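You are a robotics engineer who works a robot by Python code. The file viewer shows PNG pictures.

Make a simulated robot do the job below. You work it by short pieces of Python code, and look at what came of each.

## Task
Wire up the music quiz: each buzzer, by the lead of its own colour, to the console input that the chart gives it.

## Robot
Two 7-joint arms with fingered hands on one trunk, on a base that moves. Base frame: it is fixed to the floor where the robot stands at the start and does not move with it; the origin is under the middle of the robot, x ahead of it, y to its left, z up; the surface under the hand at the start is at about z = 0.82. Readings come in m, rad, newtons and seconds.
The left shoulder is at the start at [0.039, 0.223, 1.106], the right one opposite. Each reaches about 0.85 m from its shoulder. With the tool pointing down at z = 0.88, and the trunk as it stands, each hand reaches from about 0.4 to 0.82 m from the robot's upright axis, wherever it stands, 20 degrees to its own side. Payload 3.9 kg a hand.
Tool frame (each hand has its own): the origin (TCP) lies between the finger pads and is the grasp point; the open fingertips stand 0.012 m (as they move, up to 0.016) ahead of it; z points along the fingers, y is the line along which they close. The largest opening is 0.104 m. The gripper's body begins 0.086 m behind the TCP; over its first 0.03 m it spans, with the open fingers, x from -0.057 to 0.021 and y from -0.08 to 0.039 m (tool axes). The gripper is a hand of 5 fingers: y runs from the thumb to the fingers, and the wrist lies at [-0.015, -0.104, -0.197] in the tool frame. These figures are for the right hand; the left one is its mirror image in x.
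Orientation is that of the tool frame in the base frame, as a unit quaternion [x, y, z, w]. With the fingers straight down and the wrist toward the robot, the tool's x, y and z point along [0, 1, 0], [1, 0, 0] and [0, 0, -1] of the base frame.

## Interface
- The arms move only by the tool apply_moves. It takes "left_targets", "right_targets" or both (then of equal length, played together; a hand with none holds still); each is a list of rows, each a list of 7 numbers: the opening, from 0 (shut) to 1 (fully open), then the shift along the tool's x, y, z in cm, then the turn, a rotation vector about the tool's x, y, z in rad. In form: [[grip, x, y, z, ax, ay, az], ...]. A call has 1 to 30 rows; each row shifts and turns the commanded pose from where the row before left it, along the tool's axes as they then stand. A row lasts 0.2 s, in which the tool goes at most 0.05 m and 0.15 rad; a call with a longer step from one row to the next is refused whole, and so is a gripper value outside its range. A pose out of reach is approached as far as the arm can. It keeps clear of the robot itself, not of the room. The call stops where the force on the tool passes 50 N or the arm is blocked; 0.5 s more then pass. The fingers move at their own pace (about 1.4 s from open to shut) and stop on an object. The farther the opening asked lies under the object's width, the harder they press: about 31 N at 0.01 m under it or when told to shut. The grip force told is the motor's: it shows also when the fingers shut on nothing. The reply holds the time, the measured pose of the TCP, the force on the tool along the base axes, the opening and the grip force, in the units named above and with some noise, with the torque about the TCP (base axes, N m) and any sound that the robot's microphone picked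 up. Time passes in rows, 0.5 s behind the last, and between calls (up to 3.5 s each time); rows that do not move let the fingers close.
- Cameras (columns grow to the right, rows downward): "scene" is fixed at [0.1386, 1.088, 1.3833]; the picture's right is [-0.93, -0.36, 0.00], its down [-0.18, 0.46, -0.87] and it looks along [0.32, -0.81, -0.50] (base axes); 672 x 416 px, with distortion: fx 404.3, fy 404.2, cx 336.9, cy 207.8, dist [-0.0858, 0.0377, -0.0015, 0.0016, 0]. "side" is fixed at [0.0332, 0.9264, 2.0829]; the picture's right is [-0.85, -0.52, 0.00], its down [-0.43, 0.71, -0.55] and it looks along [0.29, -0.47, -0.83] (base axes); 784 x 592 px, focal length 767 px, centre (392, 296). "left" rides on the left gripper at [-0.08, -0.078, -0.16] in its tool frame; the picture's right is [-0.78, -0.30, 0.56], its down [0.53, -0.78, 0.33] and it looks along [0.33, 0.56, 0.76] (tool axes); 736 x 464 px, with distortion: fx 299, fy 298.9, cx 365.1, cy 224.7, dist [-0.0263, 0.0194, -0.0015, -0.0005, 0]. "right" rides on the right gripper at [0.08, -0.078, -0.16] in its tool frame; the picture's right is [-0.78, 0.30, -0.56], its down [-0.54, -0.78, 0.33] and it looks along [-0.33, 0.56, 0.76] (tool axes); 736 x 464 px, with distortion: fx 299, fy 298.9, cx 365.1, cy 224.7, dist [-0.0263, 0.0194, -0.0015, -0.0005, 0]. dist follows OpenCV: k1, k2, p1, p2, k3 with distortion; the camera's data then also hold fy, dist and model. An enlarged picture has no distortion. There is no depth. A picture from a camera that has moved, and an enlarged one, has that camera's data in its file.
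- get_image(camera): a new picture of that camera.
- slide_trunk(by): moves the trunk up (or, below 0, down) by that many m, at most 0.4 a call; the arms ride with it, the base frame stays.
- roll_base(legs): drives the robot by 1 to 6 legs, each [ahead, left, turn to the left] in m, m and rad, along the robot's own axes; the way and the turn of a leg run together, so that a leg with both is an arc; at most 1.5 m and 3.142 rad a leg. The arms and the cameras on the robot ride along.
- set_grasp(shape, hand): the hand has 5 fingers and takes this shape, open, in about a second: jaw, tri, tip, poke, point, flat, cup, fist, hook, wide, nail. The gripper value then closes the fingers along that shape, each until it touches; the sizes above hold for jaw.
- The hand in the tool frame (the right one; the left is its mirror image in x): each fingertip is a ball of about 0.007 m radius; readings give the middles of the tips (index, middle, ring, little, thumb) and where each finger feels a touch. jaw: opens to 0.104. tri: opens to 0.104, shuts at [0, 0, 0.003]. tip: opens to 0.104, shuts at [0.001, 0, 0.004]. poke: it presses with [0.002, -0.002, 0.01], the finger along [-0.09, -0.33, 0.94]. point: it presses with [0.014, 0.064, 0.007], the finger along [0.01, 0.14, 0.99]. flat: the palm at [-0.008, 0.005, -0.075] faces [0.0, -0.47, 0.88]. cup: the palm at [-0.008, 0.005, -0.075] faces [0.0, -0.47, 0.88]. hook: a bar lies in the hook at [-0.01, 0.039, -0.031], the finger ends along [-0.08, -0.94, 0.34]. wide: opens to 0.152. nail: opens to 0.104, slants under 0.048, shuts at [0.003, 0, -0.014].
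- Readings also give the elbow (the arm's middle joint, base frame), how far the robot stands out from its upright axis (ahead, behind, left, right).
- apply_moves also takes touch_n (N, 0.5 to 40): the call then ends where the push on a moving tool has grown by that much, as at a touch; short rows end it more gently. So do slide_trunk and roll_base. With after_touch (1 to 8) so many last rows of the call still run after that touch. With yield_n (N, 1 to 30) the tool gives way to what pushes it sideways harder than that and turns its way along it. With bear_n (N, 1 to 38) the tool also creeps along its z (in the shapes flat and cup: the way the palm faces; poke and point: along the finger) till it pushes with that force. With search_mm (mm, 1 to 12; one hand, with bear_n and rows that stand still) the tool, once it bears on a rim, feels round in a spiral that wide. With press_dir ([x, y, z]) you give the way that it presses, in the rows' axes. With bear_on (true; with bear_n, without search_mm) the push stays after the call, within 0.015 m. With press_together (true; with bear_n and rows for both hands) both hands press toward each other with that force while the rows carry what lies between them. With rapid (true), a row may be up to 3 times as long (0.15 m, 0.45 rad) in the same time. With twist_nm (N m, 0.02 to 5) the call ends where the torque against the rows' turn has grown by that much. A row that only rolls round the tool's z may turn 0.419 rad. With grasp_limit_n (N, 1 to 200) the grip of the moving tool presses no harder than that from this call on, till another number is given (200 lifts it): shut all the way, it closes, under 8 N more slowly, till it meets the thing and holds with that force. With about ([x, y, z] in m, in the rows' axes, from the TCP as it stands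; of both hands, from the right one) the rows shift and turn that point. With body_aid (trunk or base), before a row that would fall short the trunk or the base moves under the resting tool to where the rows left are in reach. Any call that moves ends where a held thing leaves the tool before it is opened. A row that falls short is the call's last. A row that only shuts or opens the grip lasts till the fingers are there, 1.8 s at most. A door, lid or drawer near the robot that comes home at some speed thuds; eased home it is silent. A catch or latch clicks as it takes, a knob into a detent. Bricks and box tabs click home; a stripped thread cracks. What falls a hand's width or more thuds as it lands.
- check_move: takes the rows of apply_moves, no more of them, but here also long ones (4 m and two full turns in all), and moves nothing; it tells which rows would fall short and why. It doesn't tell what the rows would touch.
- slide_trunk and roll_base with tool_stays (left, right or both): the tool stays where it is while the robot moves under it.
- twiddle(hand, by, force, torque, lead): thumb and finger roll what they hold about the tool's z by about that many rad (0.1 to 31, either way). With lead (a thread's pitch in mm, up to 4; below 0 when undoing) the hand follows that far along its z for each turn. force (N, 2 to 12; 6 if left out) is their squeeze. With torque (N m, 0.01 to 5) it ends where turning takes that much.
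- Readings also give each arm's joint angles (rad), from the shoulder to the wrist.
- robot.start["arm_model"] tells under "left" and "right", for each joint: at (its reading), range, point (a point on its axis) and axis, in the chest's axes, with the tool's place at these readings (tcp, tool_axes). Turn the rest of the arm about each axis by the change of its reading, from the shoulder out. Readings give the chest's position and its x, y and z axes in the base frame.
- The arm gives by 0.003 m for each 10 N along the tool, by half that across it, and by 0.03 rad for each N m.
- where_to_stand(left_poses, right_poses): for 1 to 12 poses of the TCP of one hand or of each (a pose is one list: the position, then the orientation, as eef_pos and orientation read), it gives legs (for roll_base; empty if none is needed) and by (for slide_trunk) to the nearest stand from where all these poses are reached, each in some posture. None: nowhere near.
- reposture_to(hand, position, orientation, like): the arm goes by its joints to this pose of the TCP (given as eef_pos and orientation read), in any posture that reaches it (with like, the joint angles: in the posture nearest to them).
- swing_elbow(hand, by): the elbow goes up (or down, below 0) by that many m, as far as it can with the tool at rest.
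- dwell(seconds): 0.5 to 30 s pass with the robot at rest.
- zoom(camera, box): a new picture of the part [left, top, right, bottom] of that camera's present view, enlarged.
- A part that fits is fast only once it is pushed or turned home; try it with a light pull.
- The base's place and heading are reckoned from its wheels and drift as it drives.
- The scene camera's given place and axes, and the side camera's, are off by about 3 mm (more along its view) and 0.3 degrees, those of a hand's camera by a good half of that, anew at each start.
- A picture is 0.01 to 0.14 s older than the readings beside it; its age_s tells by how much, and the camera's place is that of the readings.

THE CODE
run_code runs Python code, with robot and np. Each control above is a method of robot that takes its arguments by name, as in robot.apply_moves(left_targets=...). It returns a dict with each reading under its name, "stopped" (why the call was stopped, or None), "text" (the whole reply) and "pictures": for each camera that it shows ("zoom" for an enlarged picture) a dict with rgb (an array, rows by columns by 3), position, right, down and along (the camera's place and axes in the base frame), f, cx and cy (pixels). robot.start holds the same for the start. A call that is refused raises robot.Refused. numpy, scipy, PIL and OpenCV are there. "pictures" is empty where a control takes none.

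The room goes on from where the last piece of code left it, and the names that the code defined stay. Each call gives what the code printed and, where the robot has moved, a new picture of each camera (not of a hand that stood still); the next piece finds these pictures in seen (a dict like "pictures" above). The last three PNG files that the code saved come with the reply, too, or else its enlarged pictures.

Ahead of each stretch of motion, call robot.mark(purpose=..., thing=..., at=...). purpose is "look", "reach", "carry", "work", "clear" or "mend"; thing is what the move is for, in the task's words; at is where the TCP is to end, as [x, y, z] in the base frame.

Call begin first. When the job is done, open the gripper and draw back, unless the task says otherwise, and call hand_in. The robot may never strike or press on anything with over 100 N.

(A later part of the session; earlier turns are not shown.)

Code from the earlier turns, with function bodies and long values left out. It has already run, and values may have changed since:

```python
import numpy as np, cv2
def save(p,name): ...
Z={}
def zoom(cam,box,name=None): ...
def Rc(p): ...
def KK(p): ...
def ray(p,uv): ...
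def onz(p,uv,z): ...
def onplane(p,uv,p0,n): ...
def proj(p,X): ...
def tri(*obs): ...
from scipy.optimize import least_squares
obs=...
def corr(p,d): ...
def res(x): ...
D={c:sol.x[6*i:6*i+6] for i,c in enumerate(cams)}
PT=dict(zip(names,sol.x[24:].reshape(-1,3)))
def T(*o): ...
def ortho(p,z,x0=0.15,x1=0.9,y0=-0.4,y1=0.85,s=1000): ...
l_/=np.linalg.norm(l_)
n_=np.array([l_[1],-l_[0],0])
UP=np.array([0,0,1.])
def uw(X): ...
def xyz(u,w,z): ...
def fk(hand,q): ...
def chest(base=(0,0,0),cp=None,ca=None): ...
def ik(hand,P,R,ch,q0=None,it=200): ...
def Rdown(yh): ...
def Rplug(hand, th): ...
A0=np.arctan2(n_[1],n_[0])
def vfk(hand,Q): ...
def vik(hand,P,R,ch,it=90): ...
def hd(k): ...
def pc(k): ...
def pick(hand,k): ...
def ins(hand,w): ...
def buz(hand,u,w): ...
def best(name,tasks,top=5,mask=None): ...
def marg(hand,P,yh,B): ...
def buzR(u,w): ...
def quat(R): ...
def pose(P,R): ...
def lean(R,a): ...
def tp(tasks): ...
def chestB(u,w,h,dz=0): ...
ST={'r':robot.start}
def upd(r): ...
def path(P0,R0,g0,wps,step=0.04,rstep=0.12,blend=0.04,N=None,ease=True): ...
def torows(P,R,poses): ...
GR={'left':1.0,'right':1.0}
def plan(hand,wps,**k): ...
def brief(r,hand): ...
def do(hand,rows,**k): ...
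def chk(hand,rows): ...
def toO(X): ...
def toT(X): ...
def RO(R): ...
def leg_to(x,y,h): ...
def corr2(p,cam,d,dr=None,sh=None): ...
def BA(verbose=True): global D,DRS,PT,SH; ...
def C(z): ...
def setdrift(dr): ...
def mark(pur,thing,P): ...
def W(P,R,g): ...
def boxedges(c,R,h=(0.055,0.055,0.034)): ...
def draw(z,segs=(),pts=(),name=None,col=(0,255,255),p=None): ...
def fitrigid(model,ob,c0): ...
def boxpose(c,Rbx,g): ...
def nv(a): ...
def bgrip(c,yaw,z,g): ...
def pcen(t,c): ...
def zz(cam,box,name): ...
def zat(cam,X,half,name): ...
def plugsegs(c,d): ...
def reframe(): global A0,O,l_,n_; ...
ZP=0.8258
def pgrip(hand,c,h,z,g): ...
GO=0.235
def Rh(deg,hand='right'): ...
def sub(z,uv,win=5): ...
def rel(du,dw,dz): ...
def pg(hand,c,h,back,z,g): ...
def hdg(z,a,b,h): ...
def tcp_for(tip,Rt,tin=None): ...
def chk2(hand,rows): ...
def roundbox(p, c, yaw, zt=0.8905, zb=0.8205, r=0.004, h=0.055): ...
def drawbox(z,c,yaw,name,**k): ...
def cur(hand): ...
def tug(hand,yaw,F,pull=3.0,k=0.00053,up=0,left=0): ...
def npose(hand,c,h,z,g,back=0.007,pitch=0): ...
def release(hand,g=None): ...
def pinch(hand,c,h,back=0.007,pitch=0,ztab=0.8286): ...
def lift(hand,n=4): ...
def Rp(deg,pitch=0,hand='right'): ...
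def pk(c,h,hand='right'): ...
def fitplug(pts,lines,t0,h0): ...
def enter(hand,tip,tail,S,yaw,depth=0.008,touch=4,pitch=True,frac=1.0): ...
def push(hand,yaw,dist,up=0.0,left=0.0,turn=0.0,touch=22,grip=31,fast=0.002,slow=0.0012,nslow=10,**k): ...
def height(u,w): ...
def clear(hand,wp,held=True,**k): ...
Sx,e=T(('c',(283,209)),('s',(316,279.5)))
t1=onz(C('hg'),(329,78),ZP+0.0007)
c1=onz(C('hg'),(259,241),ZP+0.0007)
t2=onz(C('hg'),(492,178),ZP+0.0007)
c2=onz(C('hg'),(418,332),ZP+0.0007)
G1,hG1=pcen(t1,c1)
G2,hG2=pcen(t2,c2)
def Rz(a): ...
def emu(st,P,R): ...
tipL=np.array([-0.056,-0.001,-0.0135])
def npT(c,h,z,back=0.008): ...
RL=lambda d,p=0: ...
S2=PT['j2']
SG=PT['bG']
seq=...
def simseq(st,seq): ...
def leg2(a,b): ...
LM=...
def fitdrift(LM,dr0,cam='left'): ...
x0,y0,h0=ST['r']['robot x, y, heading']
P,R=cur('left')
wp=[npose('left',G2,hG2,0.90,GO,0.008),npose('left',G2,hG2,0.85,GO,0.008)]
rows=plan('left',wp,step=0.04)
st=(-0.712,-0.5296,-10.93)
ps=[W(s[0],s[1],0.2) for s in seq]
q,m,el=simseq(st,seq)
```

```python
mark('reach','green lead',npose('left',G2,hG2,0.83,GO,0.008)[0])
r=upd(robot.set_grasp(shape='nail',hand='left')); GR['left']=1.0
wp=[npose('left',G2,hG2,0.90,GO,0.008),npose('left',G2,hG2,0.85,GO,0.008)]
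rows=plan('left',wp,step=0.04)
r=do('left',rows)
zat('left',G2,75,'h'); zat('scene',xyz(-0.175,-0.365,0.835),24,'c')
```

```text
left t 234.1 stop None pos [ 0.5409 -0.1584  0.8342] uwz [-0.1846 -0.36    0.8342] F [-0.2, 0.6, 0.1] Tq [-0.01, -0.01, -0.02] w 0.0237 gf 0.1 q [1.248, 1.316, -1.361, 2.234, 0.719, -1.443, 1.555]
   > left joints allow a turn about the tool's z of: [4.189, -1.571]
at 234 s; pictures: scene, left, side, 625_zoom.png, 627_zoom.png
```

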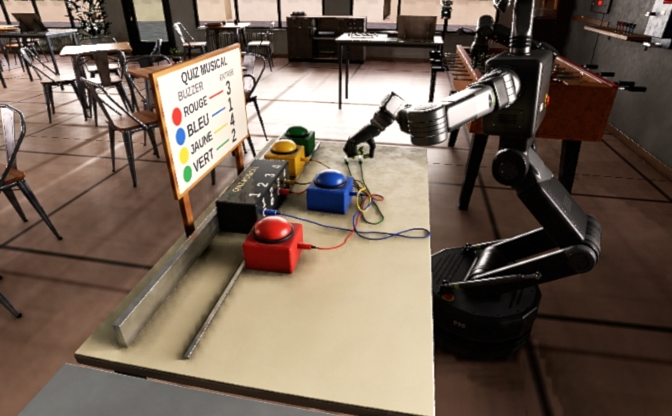

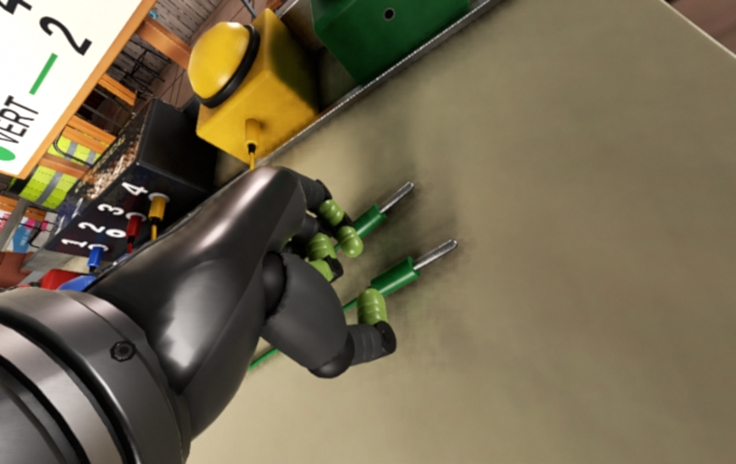

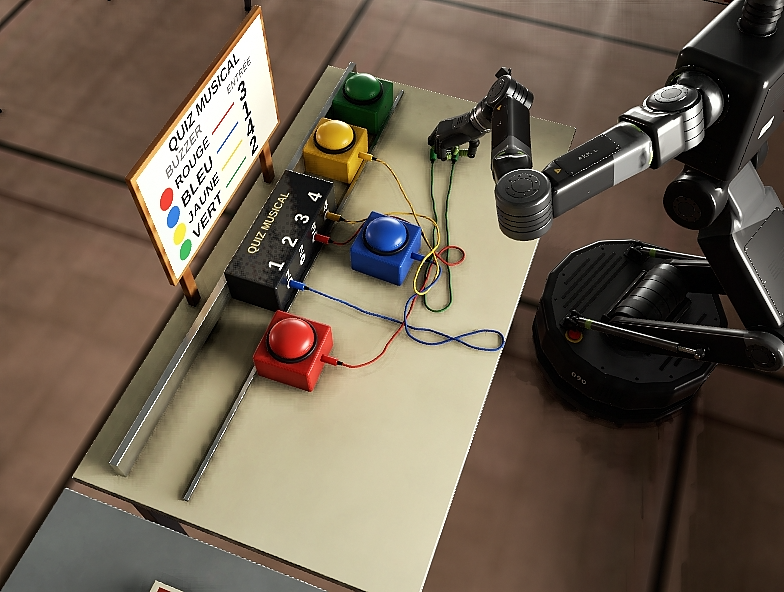

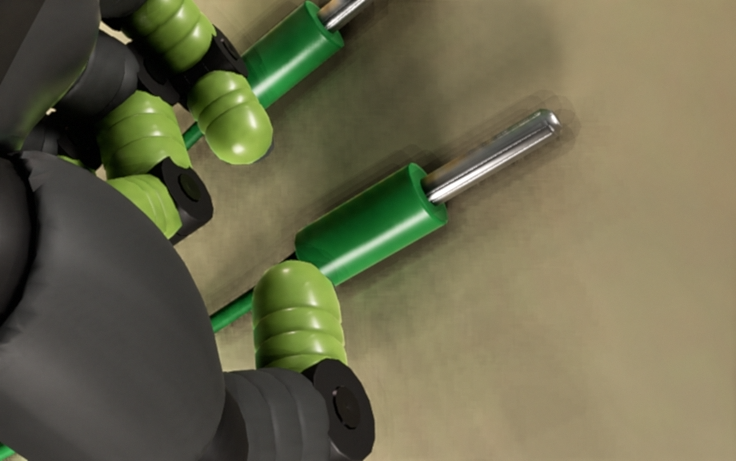

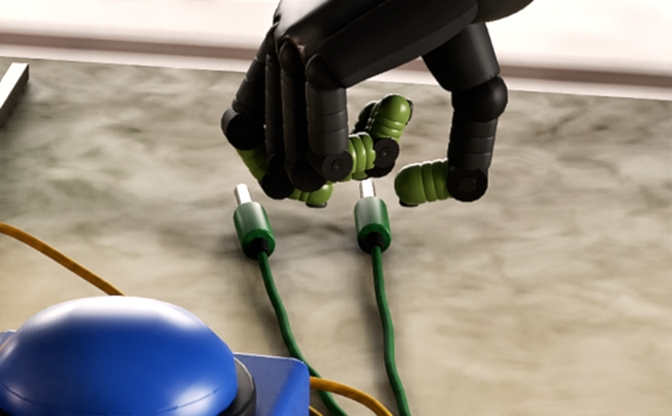

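```python
t=onz(C('h'),(559,119),ZP+0.0007); c=onz(C('h'),(232,313),ZP+0.0007); f=onz(C('h'),(427,193),ZP+0.0007); print(uw(t),uw(f),uw(c),hdg('h',(232,313),(559,119),0.8265),hdg('h',(427,193),(559,119),0.8265))
print(uw(t2),uw(c2)); print(r['left_fingertips'])
zz('left',[330,0,450,76],'L3a'); print(proj(C('L3a'),SG))
zz('left',[370,160,470,260],'L3b'); print(proj(C('L3b'),[t1,t2]))
```

```text
[-0.1782 -0.4176  0.8265] [-0.1833 -0.3876  0.8265] [-0.1945 -0.3356  0.8265] -78.72061548003403 -80.24693297018432
[-0.1785 -0.4182  0.8265] [-0.1917 -0.3477  0.8265]
[[-0.0027, 0.0186, -0.0127], [0.0098, -0.0039, -0.0473], [0.025, -0.0067, -0.0549], [0.0368, -0.008, -0.0608], [-0.0026, -0.0198, -0.0152]]
[366.366   99.2521]
[[342.5766 111.4129]
 [543.1384 378.1044]]
at 234 s; pictures: 629_zoom.png, 630_zoom.png
```

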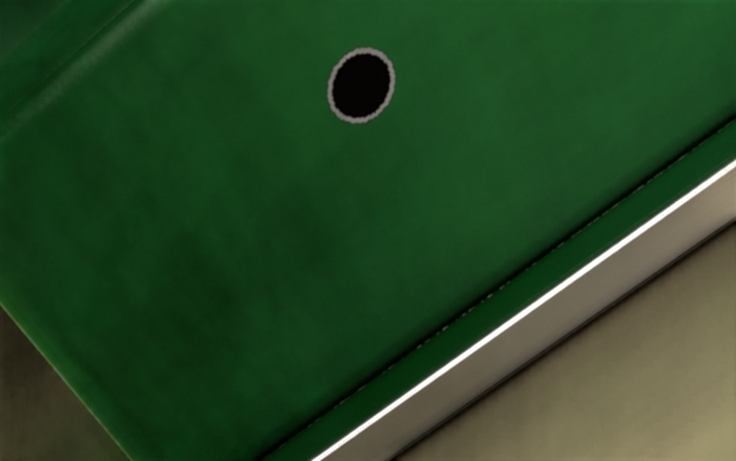

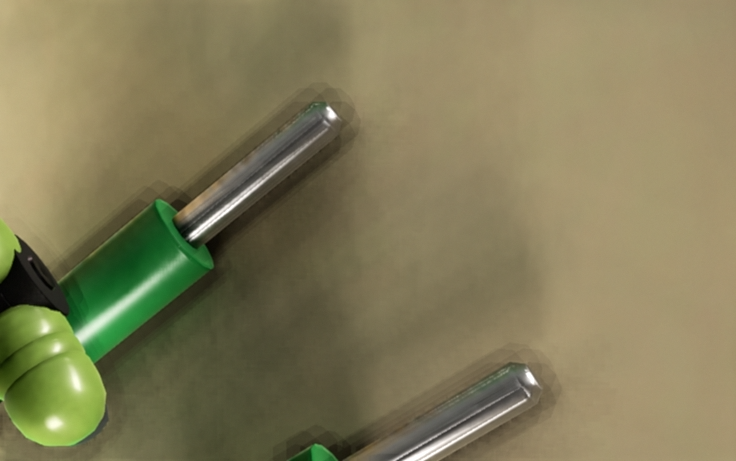

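```python
hG2=A0+np.radians(-79.5); G2=t-0.045*nv(hG2)-0.0005*n_
r=pinch('left',G2,hG2,back=0.008)
zat('left',G2,75,'h'); zat('scene',xyz(-0.175,-0.365,0.835),24,'c')
```

```text
left t 235.2 stop None pos [ 0.5403 -0.1608  0.817 ] uwz [-0.1857 -0.3623  0.817 ] F [0.3, -0.7, 0.3] Tq [-0.02, -0.03, 0.02] w 0.0237 gf 0.0 q [1.208, 1.302, -1.382, 2.229, 0.656, -1.419, 1.585]
   > left joints allow a turn about the tool's z of: [4.189, -1.571]
left t 237.6 stop None pos [ 0.5394 -0.1626  0.813 ] uwz [-0.1869 -0.3639  0.813 ] F [-0.2, 0.0, 3.1] Tq [-0.03, 0.0, 0.0] w 0.0089 gf 4.8 q [1.199, 1.297, -1.386, 2.224, 0.644, -1.412, 1.592]
   > left joints allow a turn about the tool's z of: [4.189, -1.571]
[[-0.0026, 0.0098, -0.0147], [0.0095, -0.0029, -0.0563], [0.025, -0.0071, -0.064], [0.0359, -0.0073, -0.068], [-0.0033, -0.0139, -0.0144]] [[-0.0043, 0.0079, -0.012], None, None, None, [-0.0034, -0.0077, -0.0146]]
at 238 s; pictures: scene, left, side, 635_zoom.png, 637_zoom.png
```

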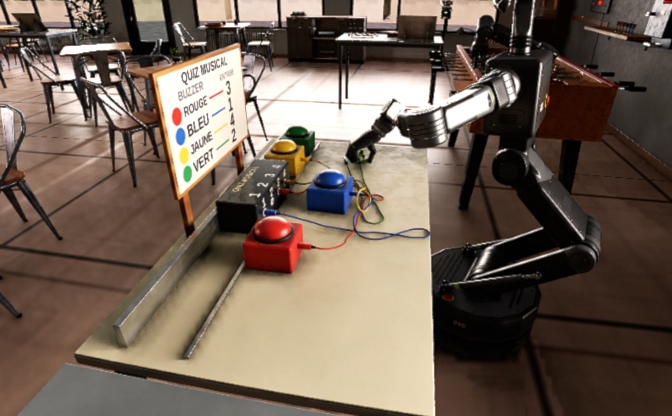

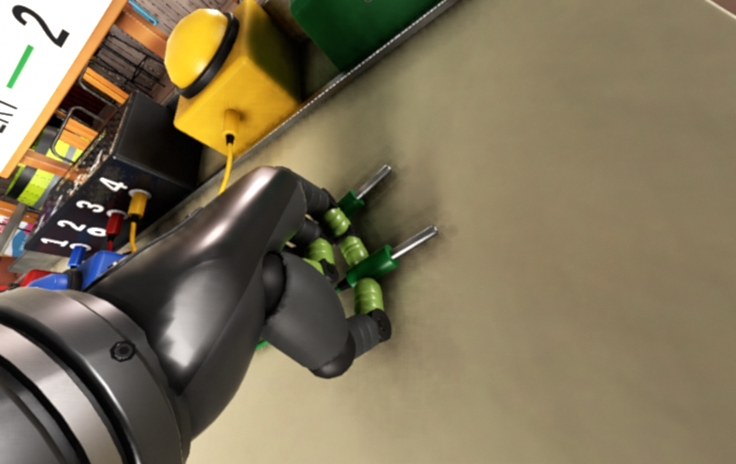

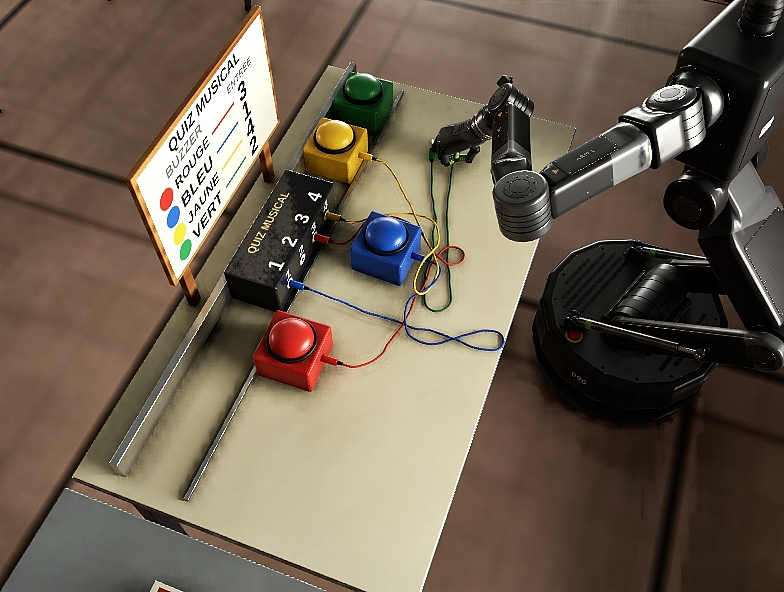

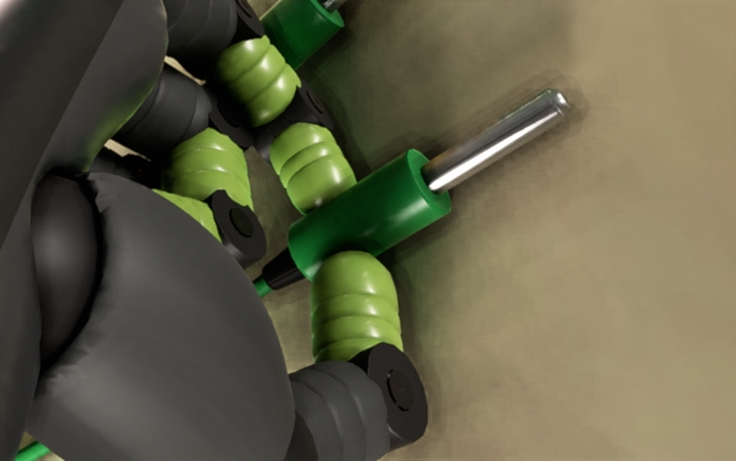

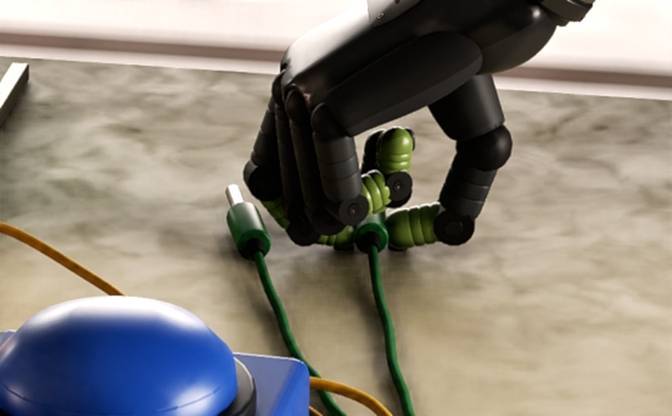

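```python
P2=tcp_for(S2-0.010*n_,RL(0),tipL)
mark('carry','green lead',toO(P2))
r=lift('left',3)
wp=[W(xyz(-0.2,-0.325,0.885),RL(-70),0),W(xyz(-0.25,-0.18,0.905),RL(-45),0),W(xyz(-0.27,-0.04,0.91),RL(-20),0),W(xyz(-0.215,0.068,0.9),RL(-5),0),W(xyz(-0.105,0.06,0.878),RL(0),0),W(P2+0.012*UP-0.004*n_+0.004*l_,RL(0),0),W(P2,RL(0),0)]
rows=plan('left',wp,step=0.028); chk2('left',rows[:30]); clear('left',wp); print(len(rows),uw(P2))
```

```text
left t 238.6 stop None pos [ 0.5394 -0.1609  0.8351] uwz [-0.1866 -0.3622  0.8351] F [0.6, 0.4, 0.5] Tq [0.0, -0.03, -0.01] w 0.0083 gf 4.6 q [1.236, 1.314, -1.347, 2.246, 0.707, -1.45, 1.557]
   > left joints allow a turn about the tool's z of: [4.189, -1.571]
[[-0.0033, 0.0112, -0.0125], [0.0089, -0.0033, -0.0566], [0.0251, -0.0054, -0.0644], [0.037, -0.006, -0.07], [-0.0033, -0.0139, -0.0144]] [[-0.0033, 0.0062, -0.0126], None, None, None, [-0.0036, -0.008, -0.0134]]
26 every row is in reach
clearance (np.float64(-0.0216), 5, array([-0.085, -0.005,  0.868]))
26 [-0.066   0.0311  0.8476]
at 239 s; pictures: scene, left, side
```

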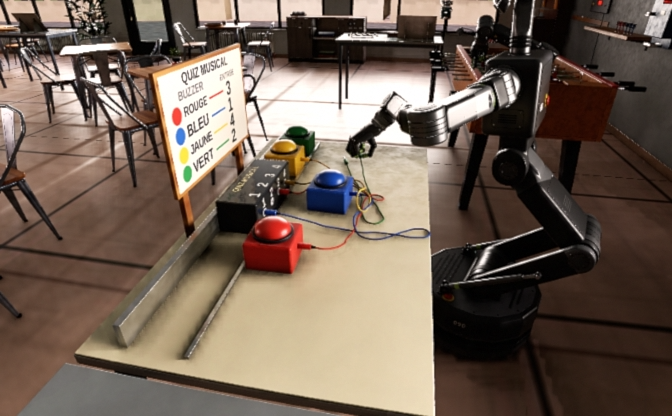

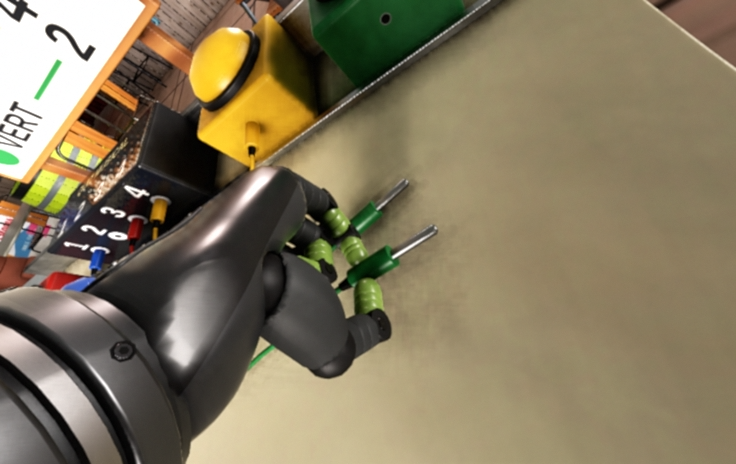

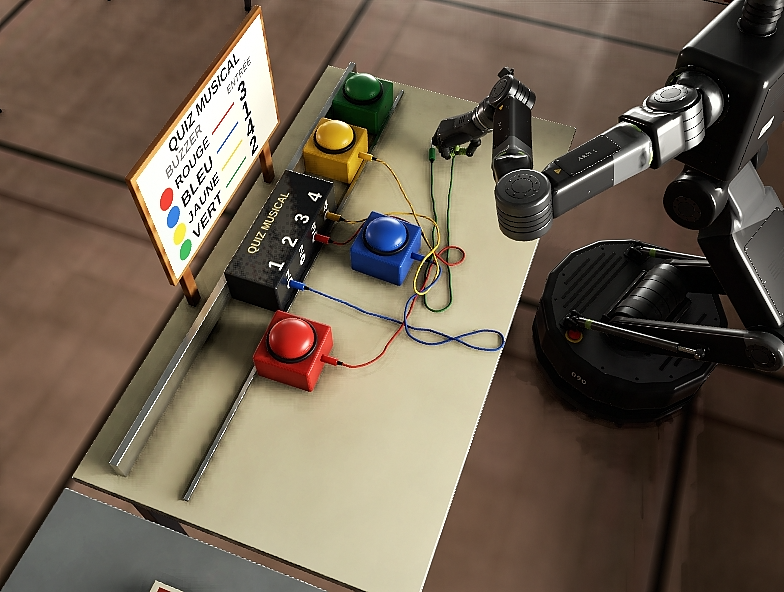

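```python
wp1=[W(xyz(-0.2,-0.325,0.885),RL(-70),0),W(xyz(-0.25,-0.18,0.905),RL(-45),0),W(xyz(-0.272,-0.04,0.91),RL(-20),0),W(xyz(-0.225,0.07,0.9),RL(-5),0),W(xyz(-0.12,0.066,0.885),RL(0),0)]
clear('left',wp1+[W(xyz(-0.066,0.058,0.866),RL(0),0),W(P2,RL(0),0)],blend=0.03)
rows=plan('left',wp1,step=0.028)
if chk2('left',rows):
    r=do('left',rows,grasp_limit_n=12)
    zat('left',xyz(-0.06,0.03,0.87),110,'h'); zz('scene',[200,130,440,279],'c'); zz('side',[250,130,570,372],'s')
```

```text
clearance (9, None)
23 every row is in reach
left t 243.7 stop None pos [0.5268 0.2731 0.8808] uwz [-0.1159  0.0662  0.8808] F [0.3, 1.3, 0.1] Tq [-0.03, 0.0, 0.01] w 0.0072 gf 12.6 q [1.279, 1.496, -1.208, 1.15, 0.916, -1.555, 1.611]
   > left joints allow a turn about the tool's z of: [2.094, -0.698]
at 244 s; pictures: scene, left, side, 650_zoom.png, 651_zoom.png, 652_zoom.png
```

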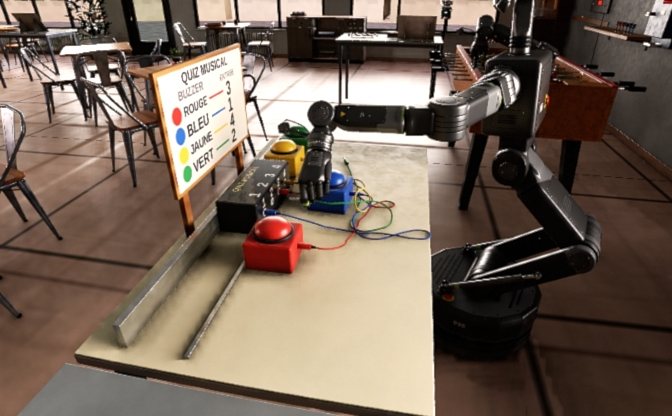

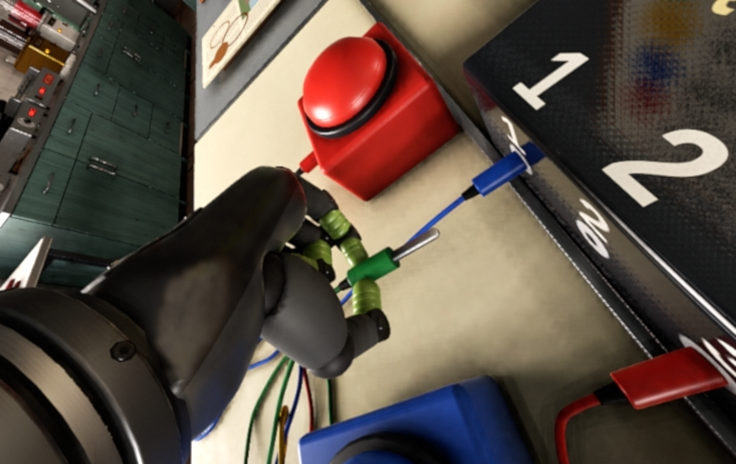

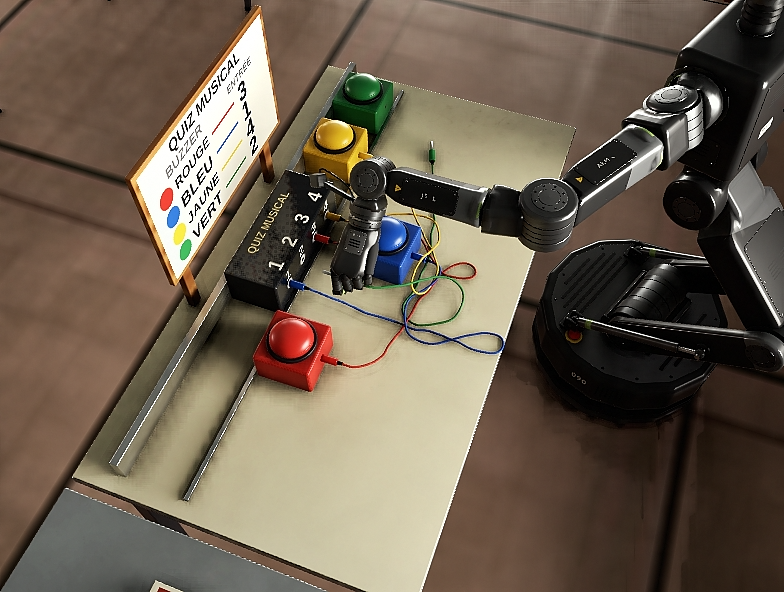

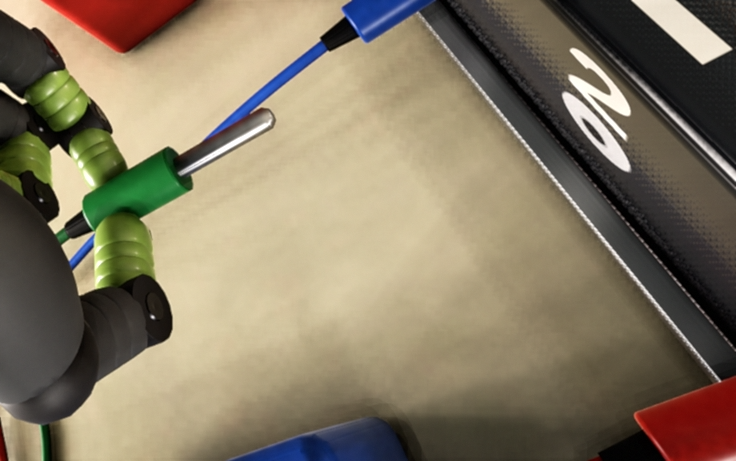

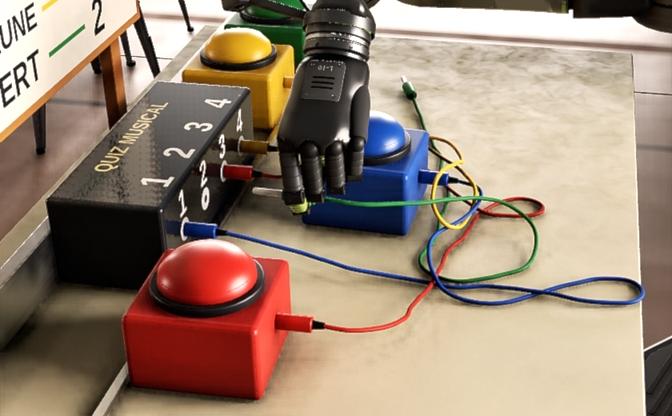

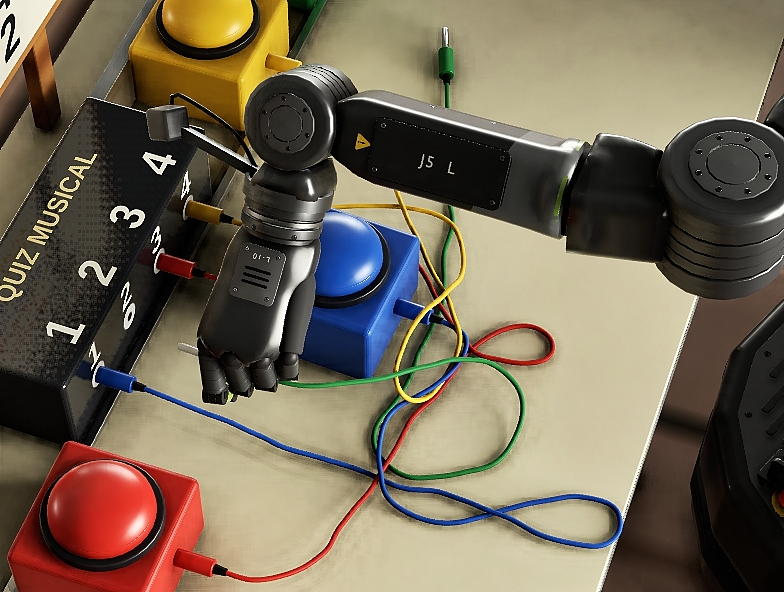

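```python
wp=[W(xyz(-0.068,0.058,0.868),RL(0),0),W(P2+0.001*UP,RL(0),0)]
clear('left',wp,blend=0.02)
rows=plan('left',wp,step=0.016,blend=0.02)
if chk2('left',rows):
    r=do('left',rows,grasp_limit_n=12)
    zat('left',S2-0.03*n_,105,'h'); zat('scene',S2-0.03*n_,30,'c'); zat('side',S2-0.03*n_,45,'s')
```

```text
clearance (np.float64(0.0396), 9, array([-0.089, -0.004,  0.93 ]))
8 every row is in reach
left t 246.5 stop None pos [0.5831 0.2513 0.8497] uwz [-0.0649  0.034   0.8497] F [-0.9, -0.1, -0.8] Tq [0.0, 0.05, -0.04] w 0.0072 gf 12.2 q [1.295, 1.285, -1.23, 0.935, 0.85, -1.511, 1.627]
   > left joints allow a turn about the tool's z of: [2.094, -0.349]
at 247 s; pictures: scene, left, side, 659_zoom.png, 661_zoom.png, 663_zoom.png
```

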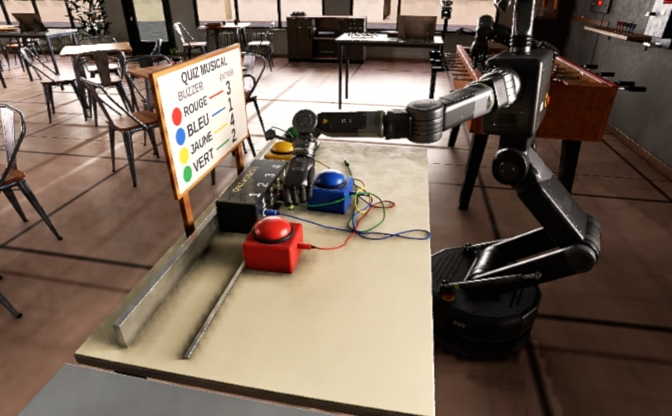

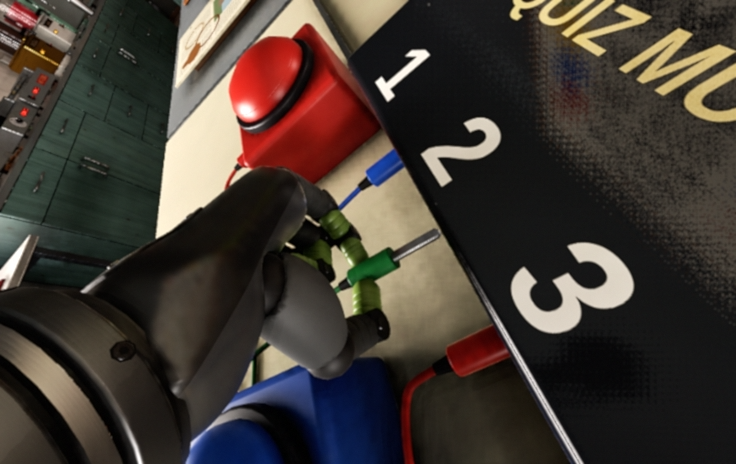

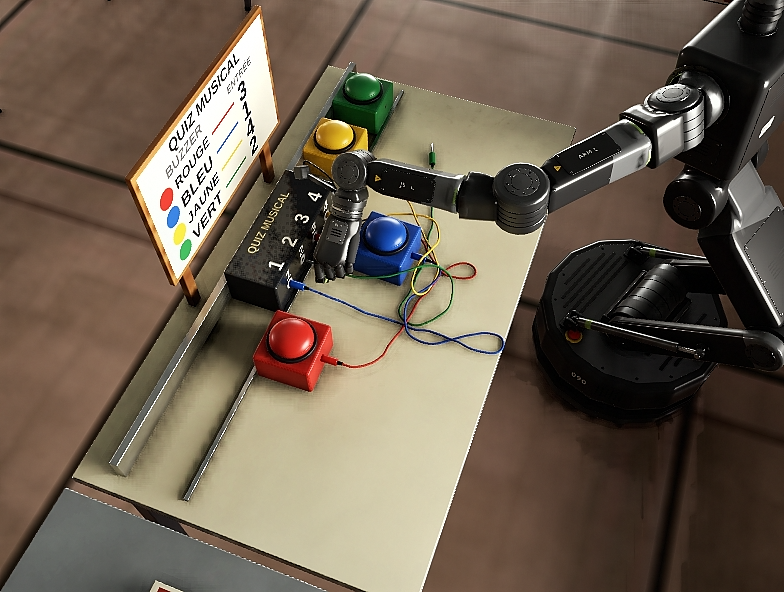

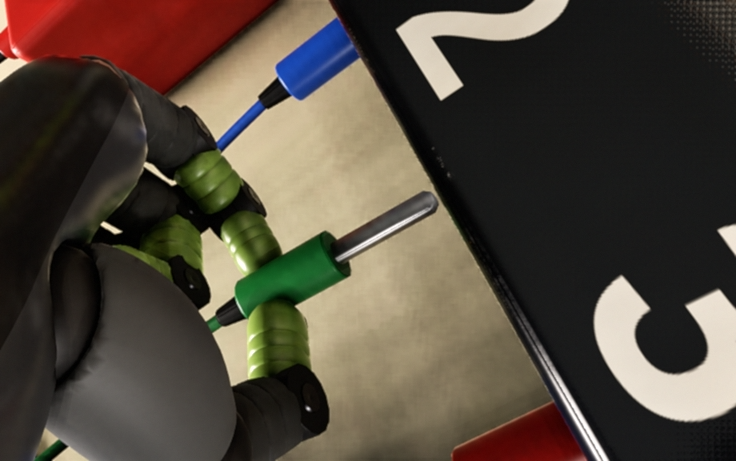

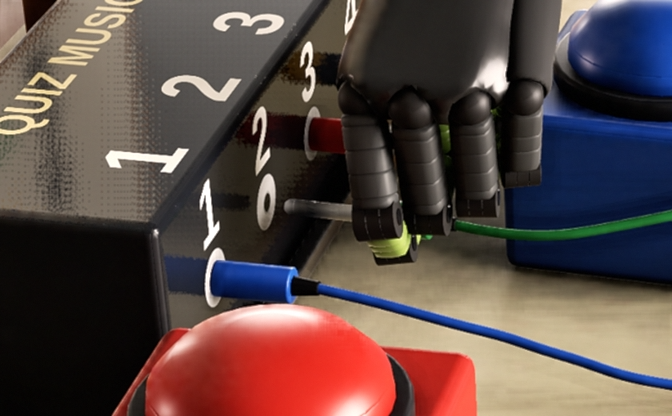

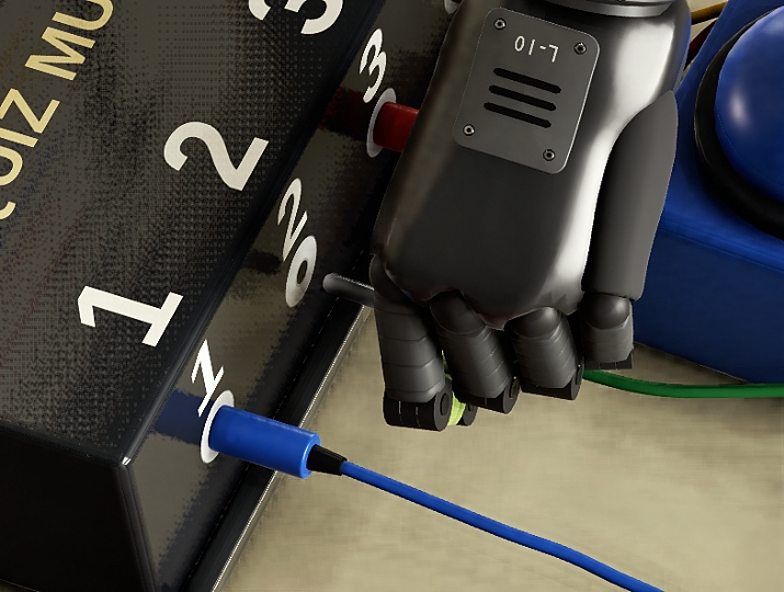

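```python
Sx2,e=T(('c',(266.5,202)),('s',(301,271))); print(uw(Sx2),e,uw(S2))
print(proj(C('c'),S2),proj(C('s'),S2))
t0=S2-0.01*n_
tp_,e=T(('c',(285,205.5)),('s',(323,281))); print('tip fixed',uw(tp_),e)
tA=fitplug([('c',(285,205.5),0),('s',(323,281),0)],[('c',(350,213.5)),('s',(372,296.5))],t0,A0)
tB=fitplug([('c',(285,205.5),0),('s',(323,281),0),('h',(436,199),0),('h',(218,319),0.07)],[('c',(350,213.5)),('s',(372,296.5))],t0,A0)
print(uw(onz(C('h'),(436,199),uw(tp_)[2])), hdg('h',(218,319),(436,199),0.862))
print('blue tail in h',uw(onz(C('h'),(263,103),0.8611)))
P,R=cur('left'); print(R.T@(toO(tp_)-P))
```

```text
[0.0007 0.0301 0.8614] [0.1, 0.1] [-0.      0.0301  0.8611]
[268.7004 202.6265] [303.359  271.9681]
tip fixed [-0.007   0.031   0.8611] [0.1, 0.1]
tip [-0.0069  0.031   0.8611] yaw 1.3 pitch 2.7 res [-0.2 -0.   0.1  0.   0.   0. ]
tip [-0.0089  0.0295  0.8592] yaw -0.0 pitch -4.0 res [ 6.1  2.7  8.7  1.7  4.5 -8.5  2.5 -1.7  3.5  3. ]
[-0.0106  0.0272  0.8611] -3.1368101611046852
blue tail in h [-0.0435  0.0877  0.8611]
[-0.0589  0.0013 -0.0124]
at 247 s; pictures: none, as the robot has not moved
```

```python
tip=xyz(-0.007,0.0306,0.8611); tail=tip-0.07*nv(A0-np.radians(2.8))
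mark('work','green lead into input 2',toO(tcp_for(Sx2+0.030*n_,RL(0),tipL)))
r=enter('left',tip,tail,Sx2,A0,frac=0.75,pitch=False)
zat('scene',S2-0.03*n_,30,'c'); zat('side',S2-0.03*n_,45,'s')
```

```text
gap 7.7 lat [ 0.  -0.5  0.3] turn [0.     0.     2.0992]
left t 248.9 stop None pos [0.6003 0.2521 0.8488] uwz [-0.0478  0.0315  0.8488] F [-0.3, -0.4, -0.2] Tq [0.03, 0.0, 0.03] w 0.0072 gf 12.1 q [1.339, 1.194, -1.22, 0.787, 0.812, -1.517, 1.597]
   > left joints allow a turn about the tool's z of: [2.094, -0.349]
[[-0.0029, 0.0105, -0.0127], [0.0087, -0.0023, -0.0589], [0.0252, -0.0036, -0.0662], [0.037, -0.0056, -0.0709], [-0.0025, -0.0131, -0.0147]] [[-0.0024, 0.005, -0.0134], None, None, None, [-0.0029, -0.0077, -0.0134]]
at 249 s; pictures: scene, left, side, 669_zoom.png, 671_zoom.png
```

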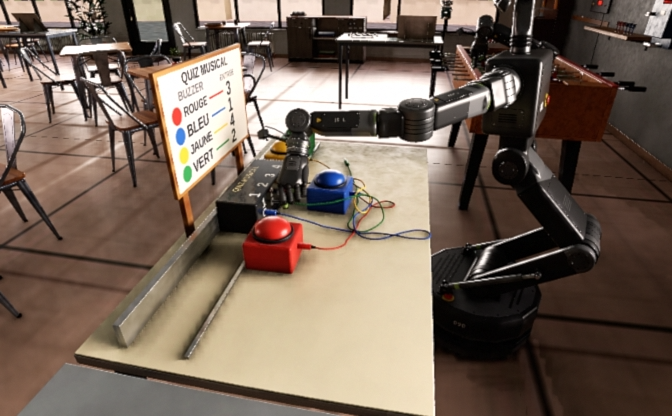

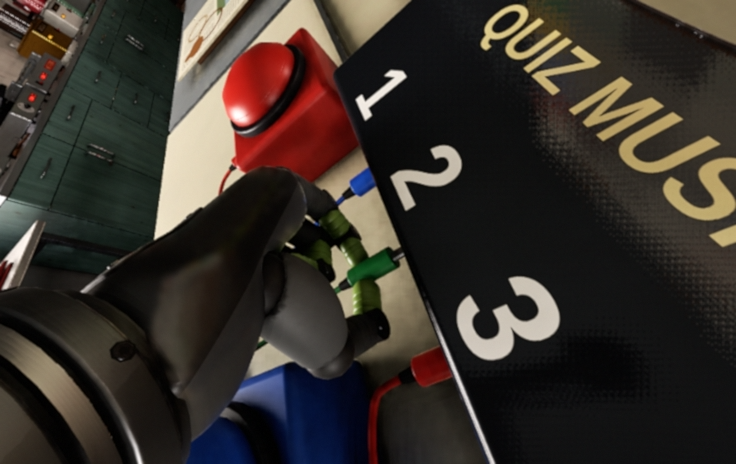

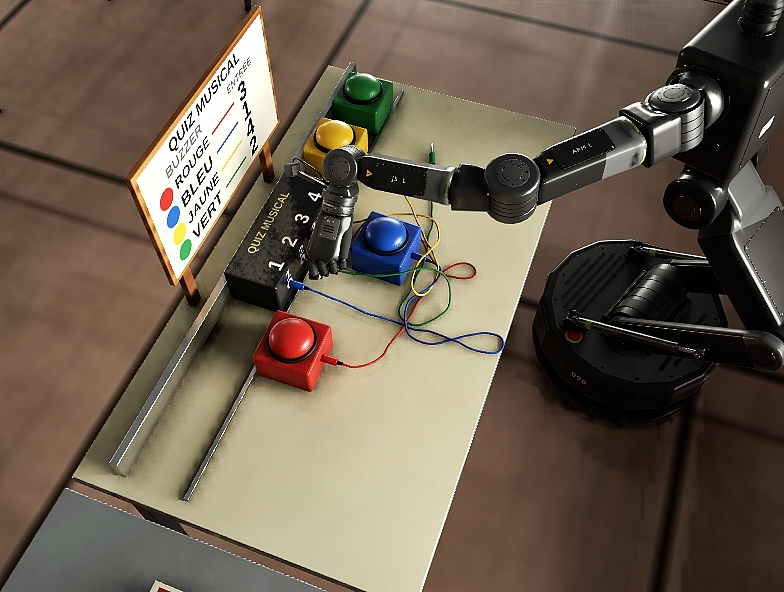

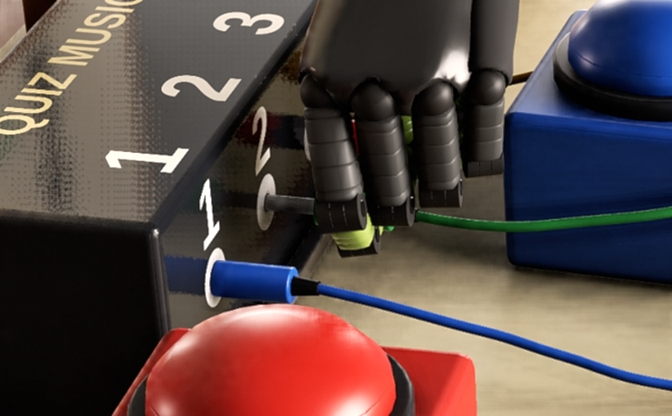

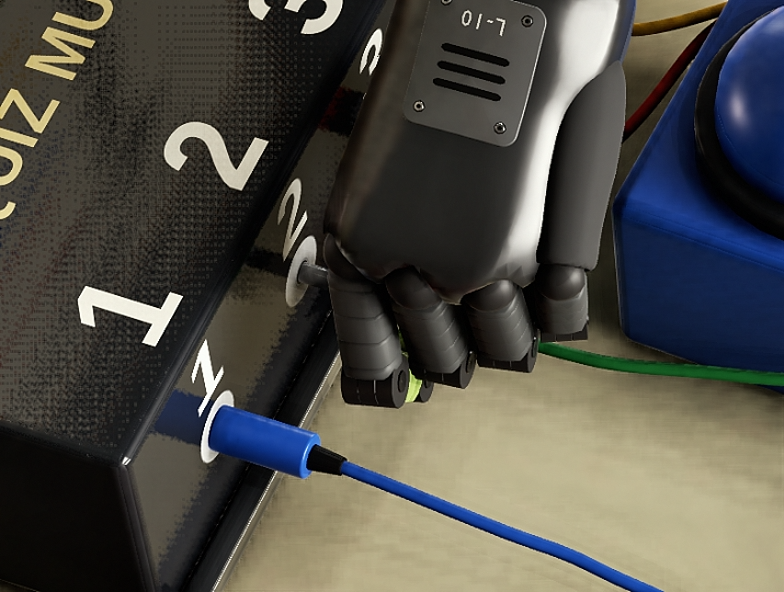

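```python
P,R=cur('left'); ok=chk2('left',torows(P,R,[(P+rel(0.02,0,0),R,0),(P+rel(0.036,0,0),R,0)]))
if ok:
    r=push('left',A0,0.031,up=0.001,left=-0.0015,grip=30)
    zat('scene',S2-0.03*n_,30,'c'); zat('left',S2-0.03*n_,105,'h')
```

```text
2 every row is in reach
left t 253.2 stop None pos [0.6239 0.2575 0.8492] uwz [-0.0236  0.0323  0.8492] F [-17.6, -7.5, -2.5] Tq [0.1, -0.26, 0.03] w 0.0052 gf 30.0 q [1.426, 1.014, -1.222, 0.447, 0.745, -1.428, 1.473]
   > left joints allow a turn about the tool's z of: [1.745, 0.0]
   > heard: snap
[[-0.0027, 0.0096, -0.0122], [0.0092, -0.0031, -0.0589], [0.0252, -0.0036, -0.0662], [0.037, -0.0056, -0.0709], [0.0005, -0.0114, -0.0157]] [[-0.002, 0.0052, -0.0121], None, None, None, [0.0004, -0.0067, -0.014]]
F uwz [-18.7  -4.   -2.5]
at 253 s; pictures: scene, left, side, 678_zoom.png, 680_zoom.png
```

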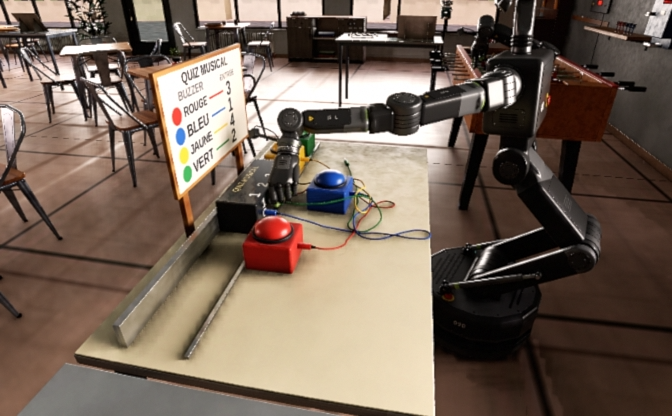

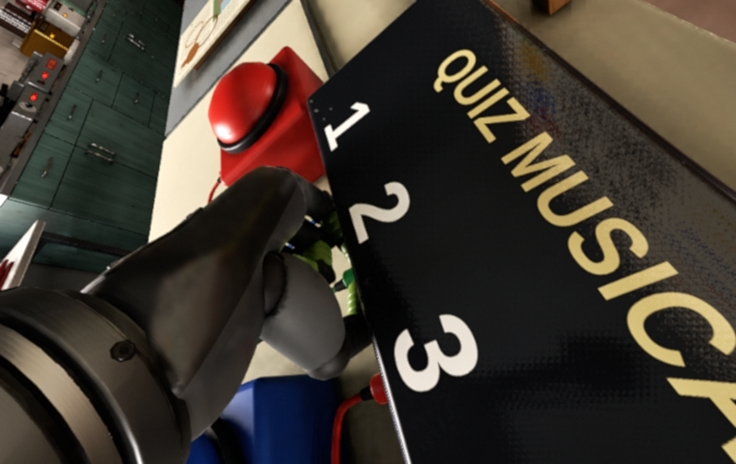

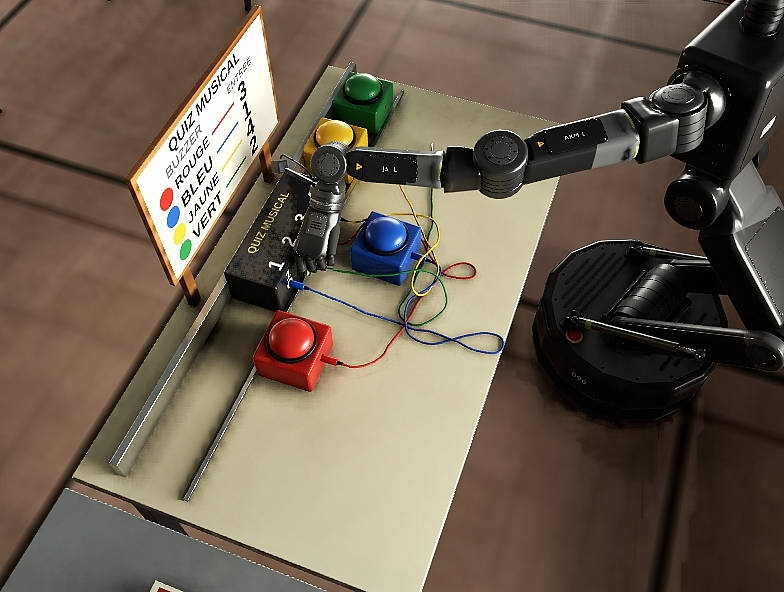

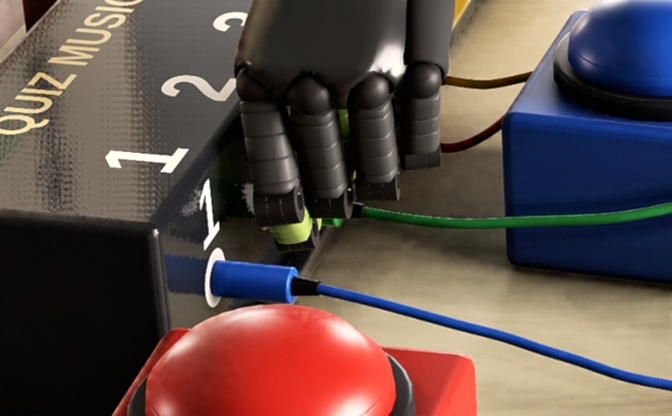

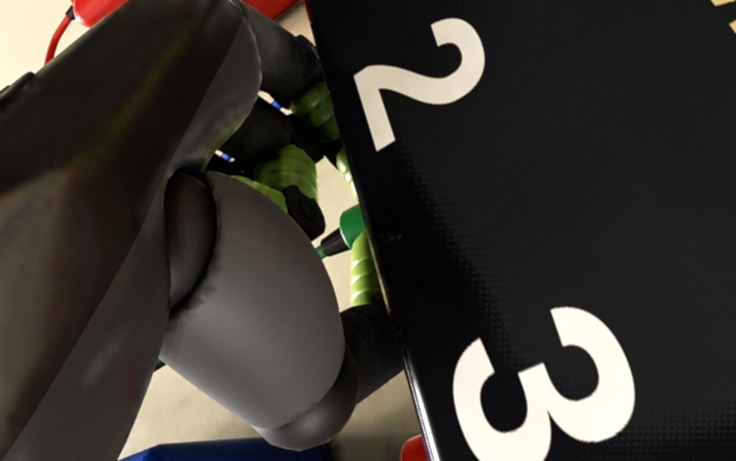

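```python
r=tug('left',A0,18.5,pull=3.5,k=0.0005,up=0.001,left=0.0)
zat('scene',S2-0.03*n_,30,'c')
print(uw(onplane(C('c'),(364,210),S2,l_)))
```

```text
left t 254.4 stop None pos [0.6219 0.2551 0.8496] uwz [-0.026   0.0303  0.8496] F [2.8, 3.5, -0.4] Tq [-0.05, 0.03, 0.03] w 0.0052 gf 29.6 q [1.393, 1.08, -1.211, 0.583, 0.761, -1.466, 1.518]
   > left joints allow a turn about the tool's z of: [1.92, -0.175]
pull 3.4177638277777564
[-0.0389  0.0301  0.8618]
at 254 s; pictures: scene, side, 685_zoom.png
```

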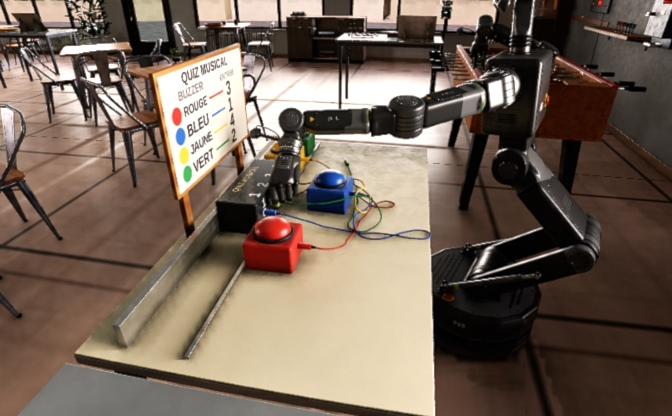

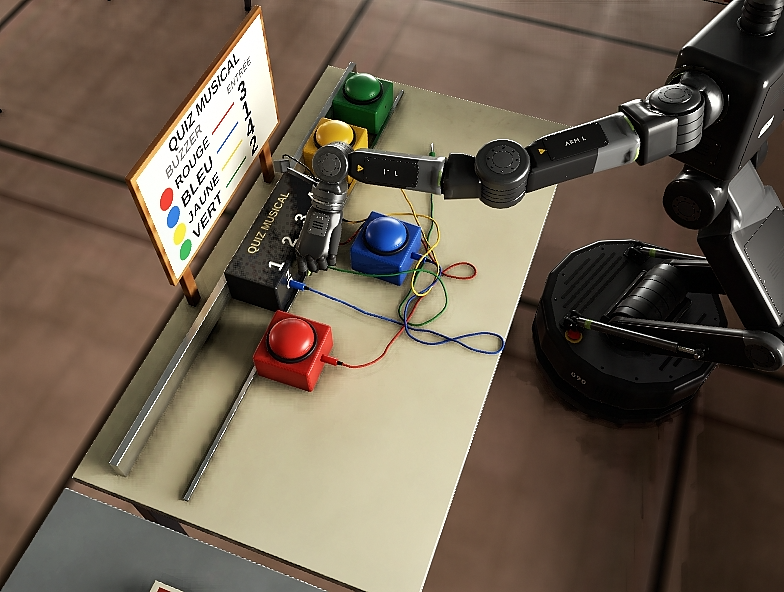

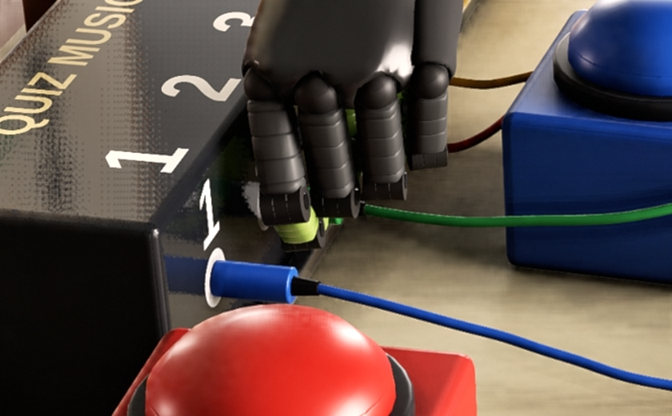

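```python
zat('scene',G1,16,'cg'); zat('side',G1,30,'sg')
print(proj(C('cg'),[t1,c1]),proj(C('sg'),[t1,c1]))
```

```text
[[323.0368 149.7534]
 [354.339  251.2662]] [[407.6994 155.1393]
 [393.024  384.3064]]
at 254 s; pictures: 688_zoom.png, 690_zoom.png
```

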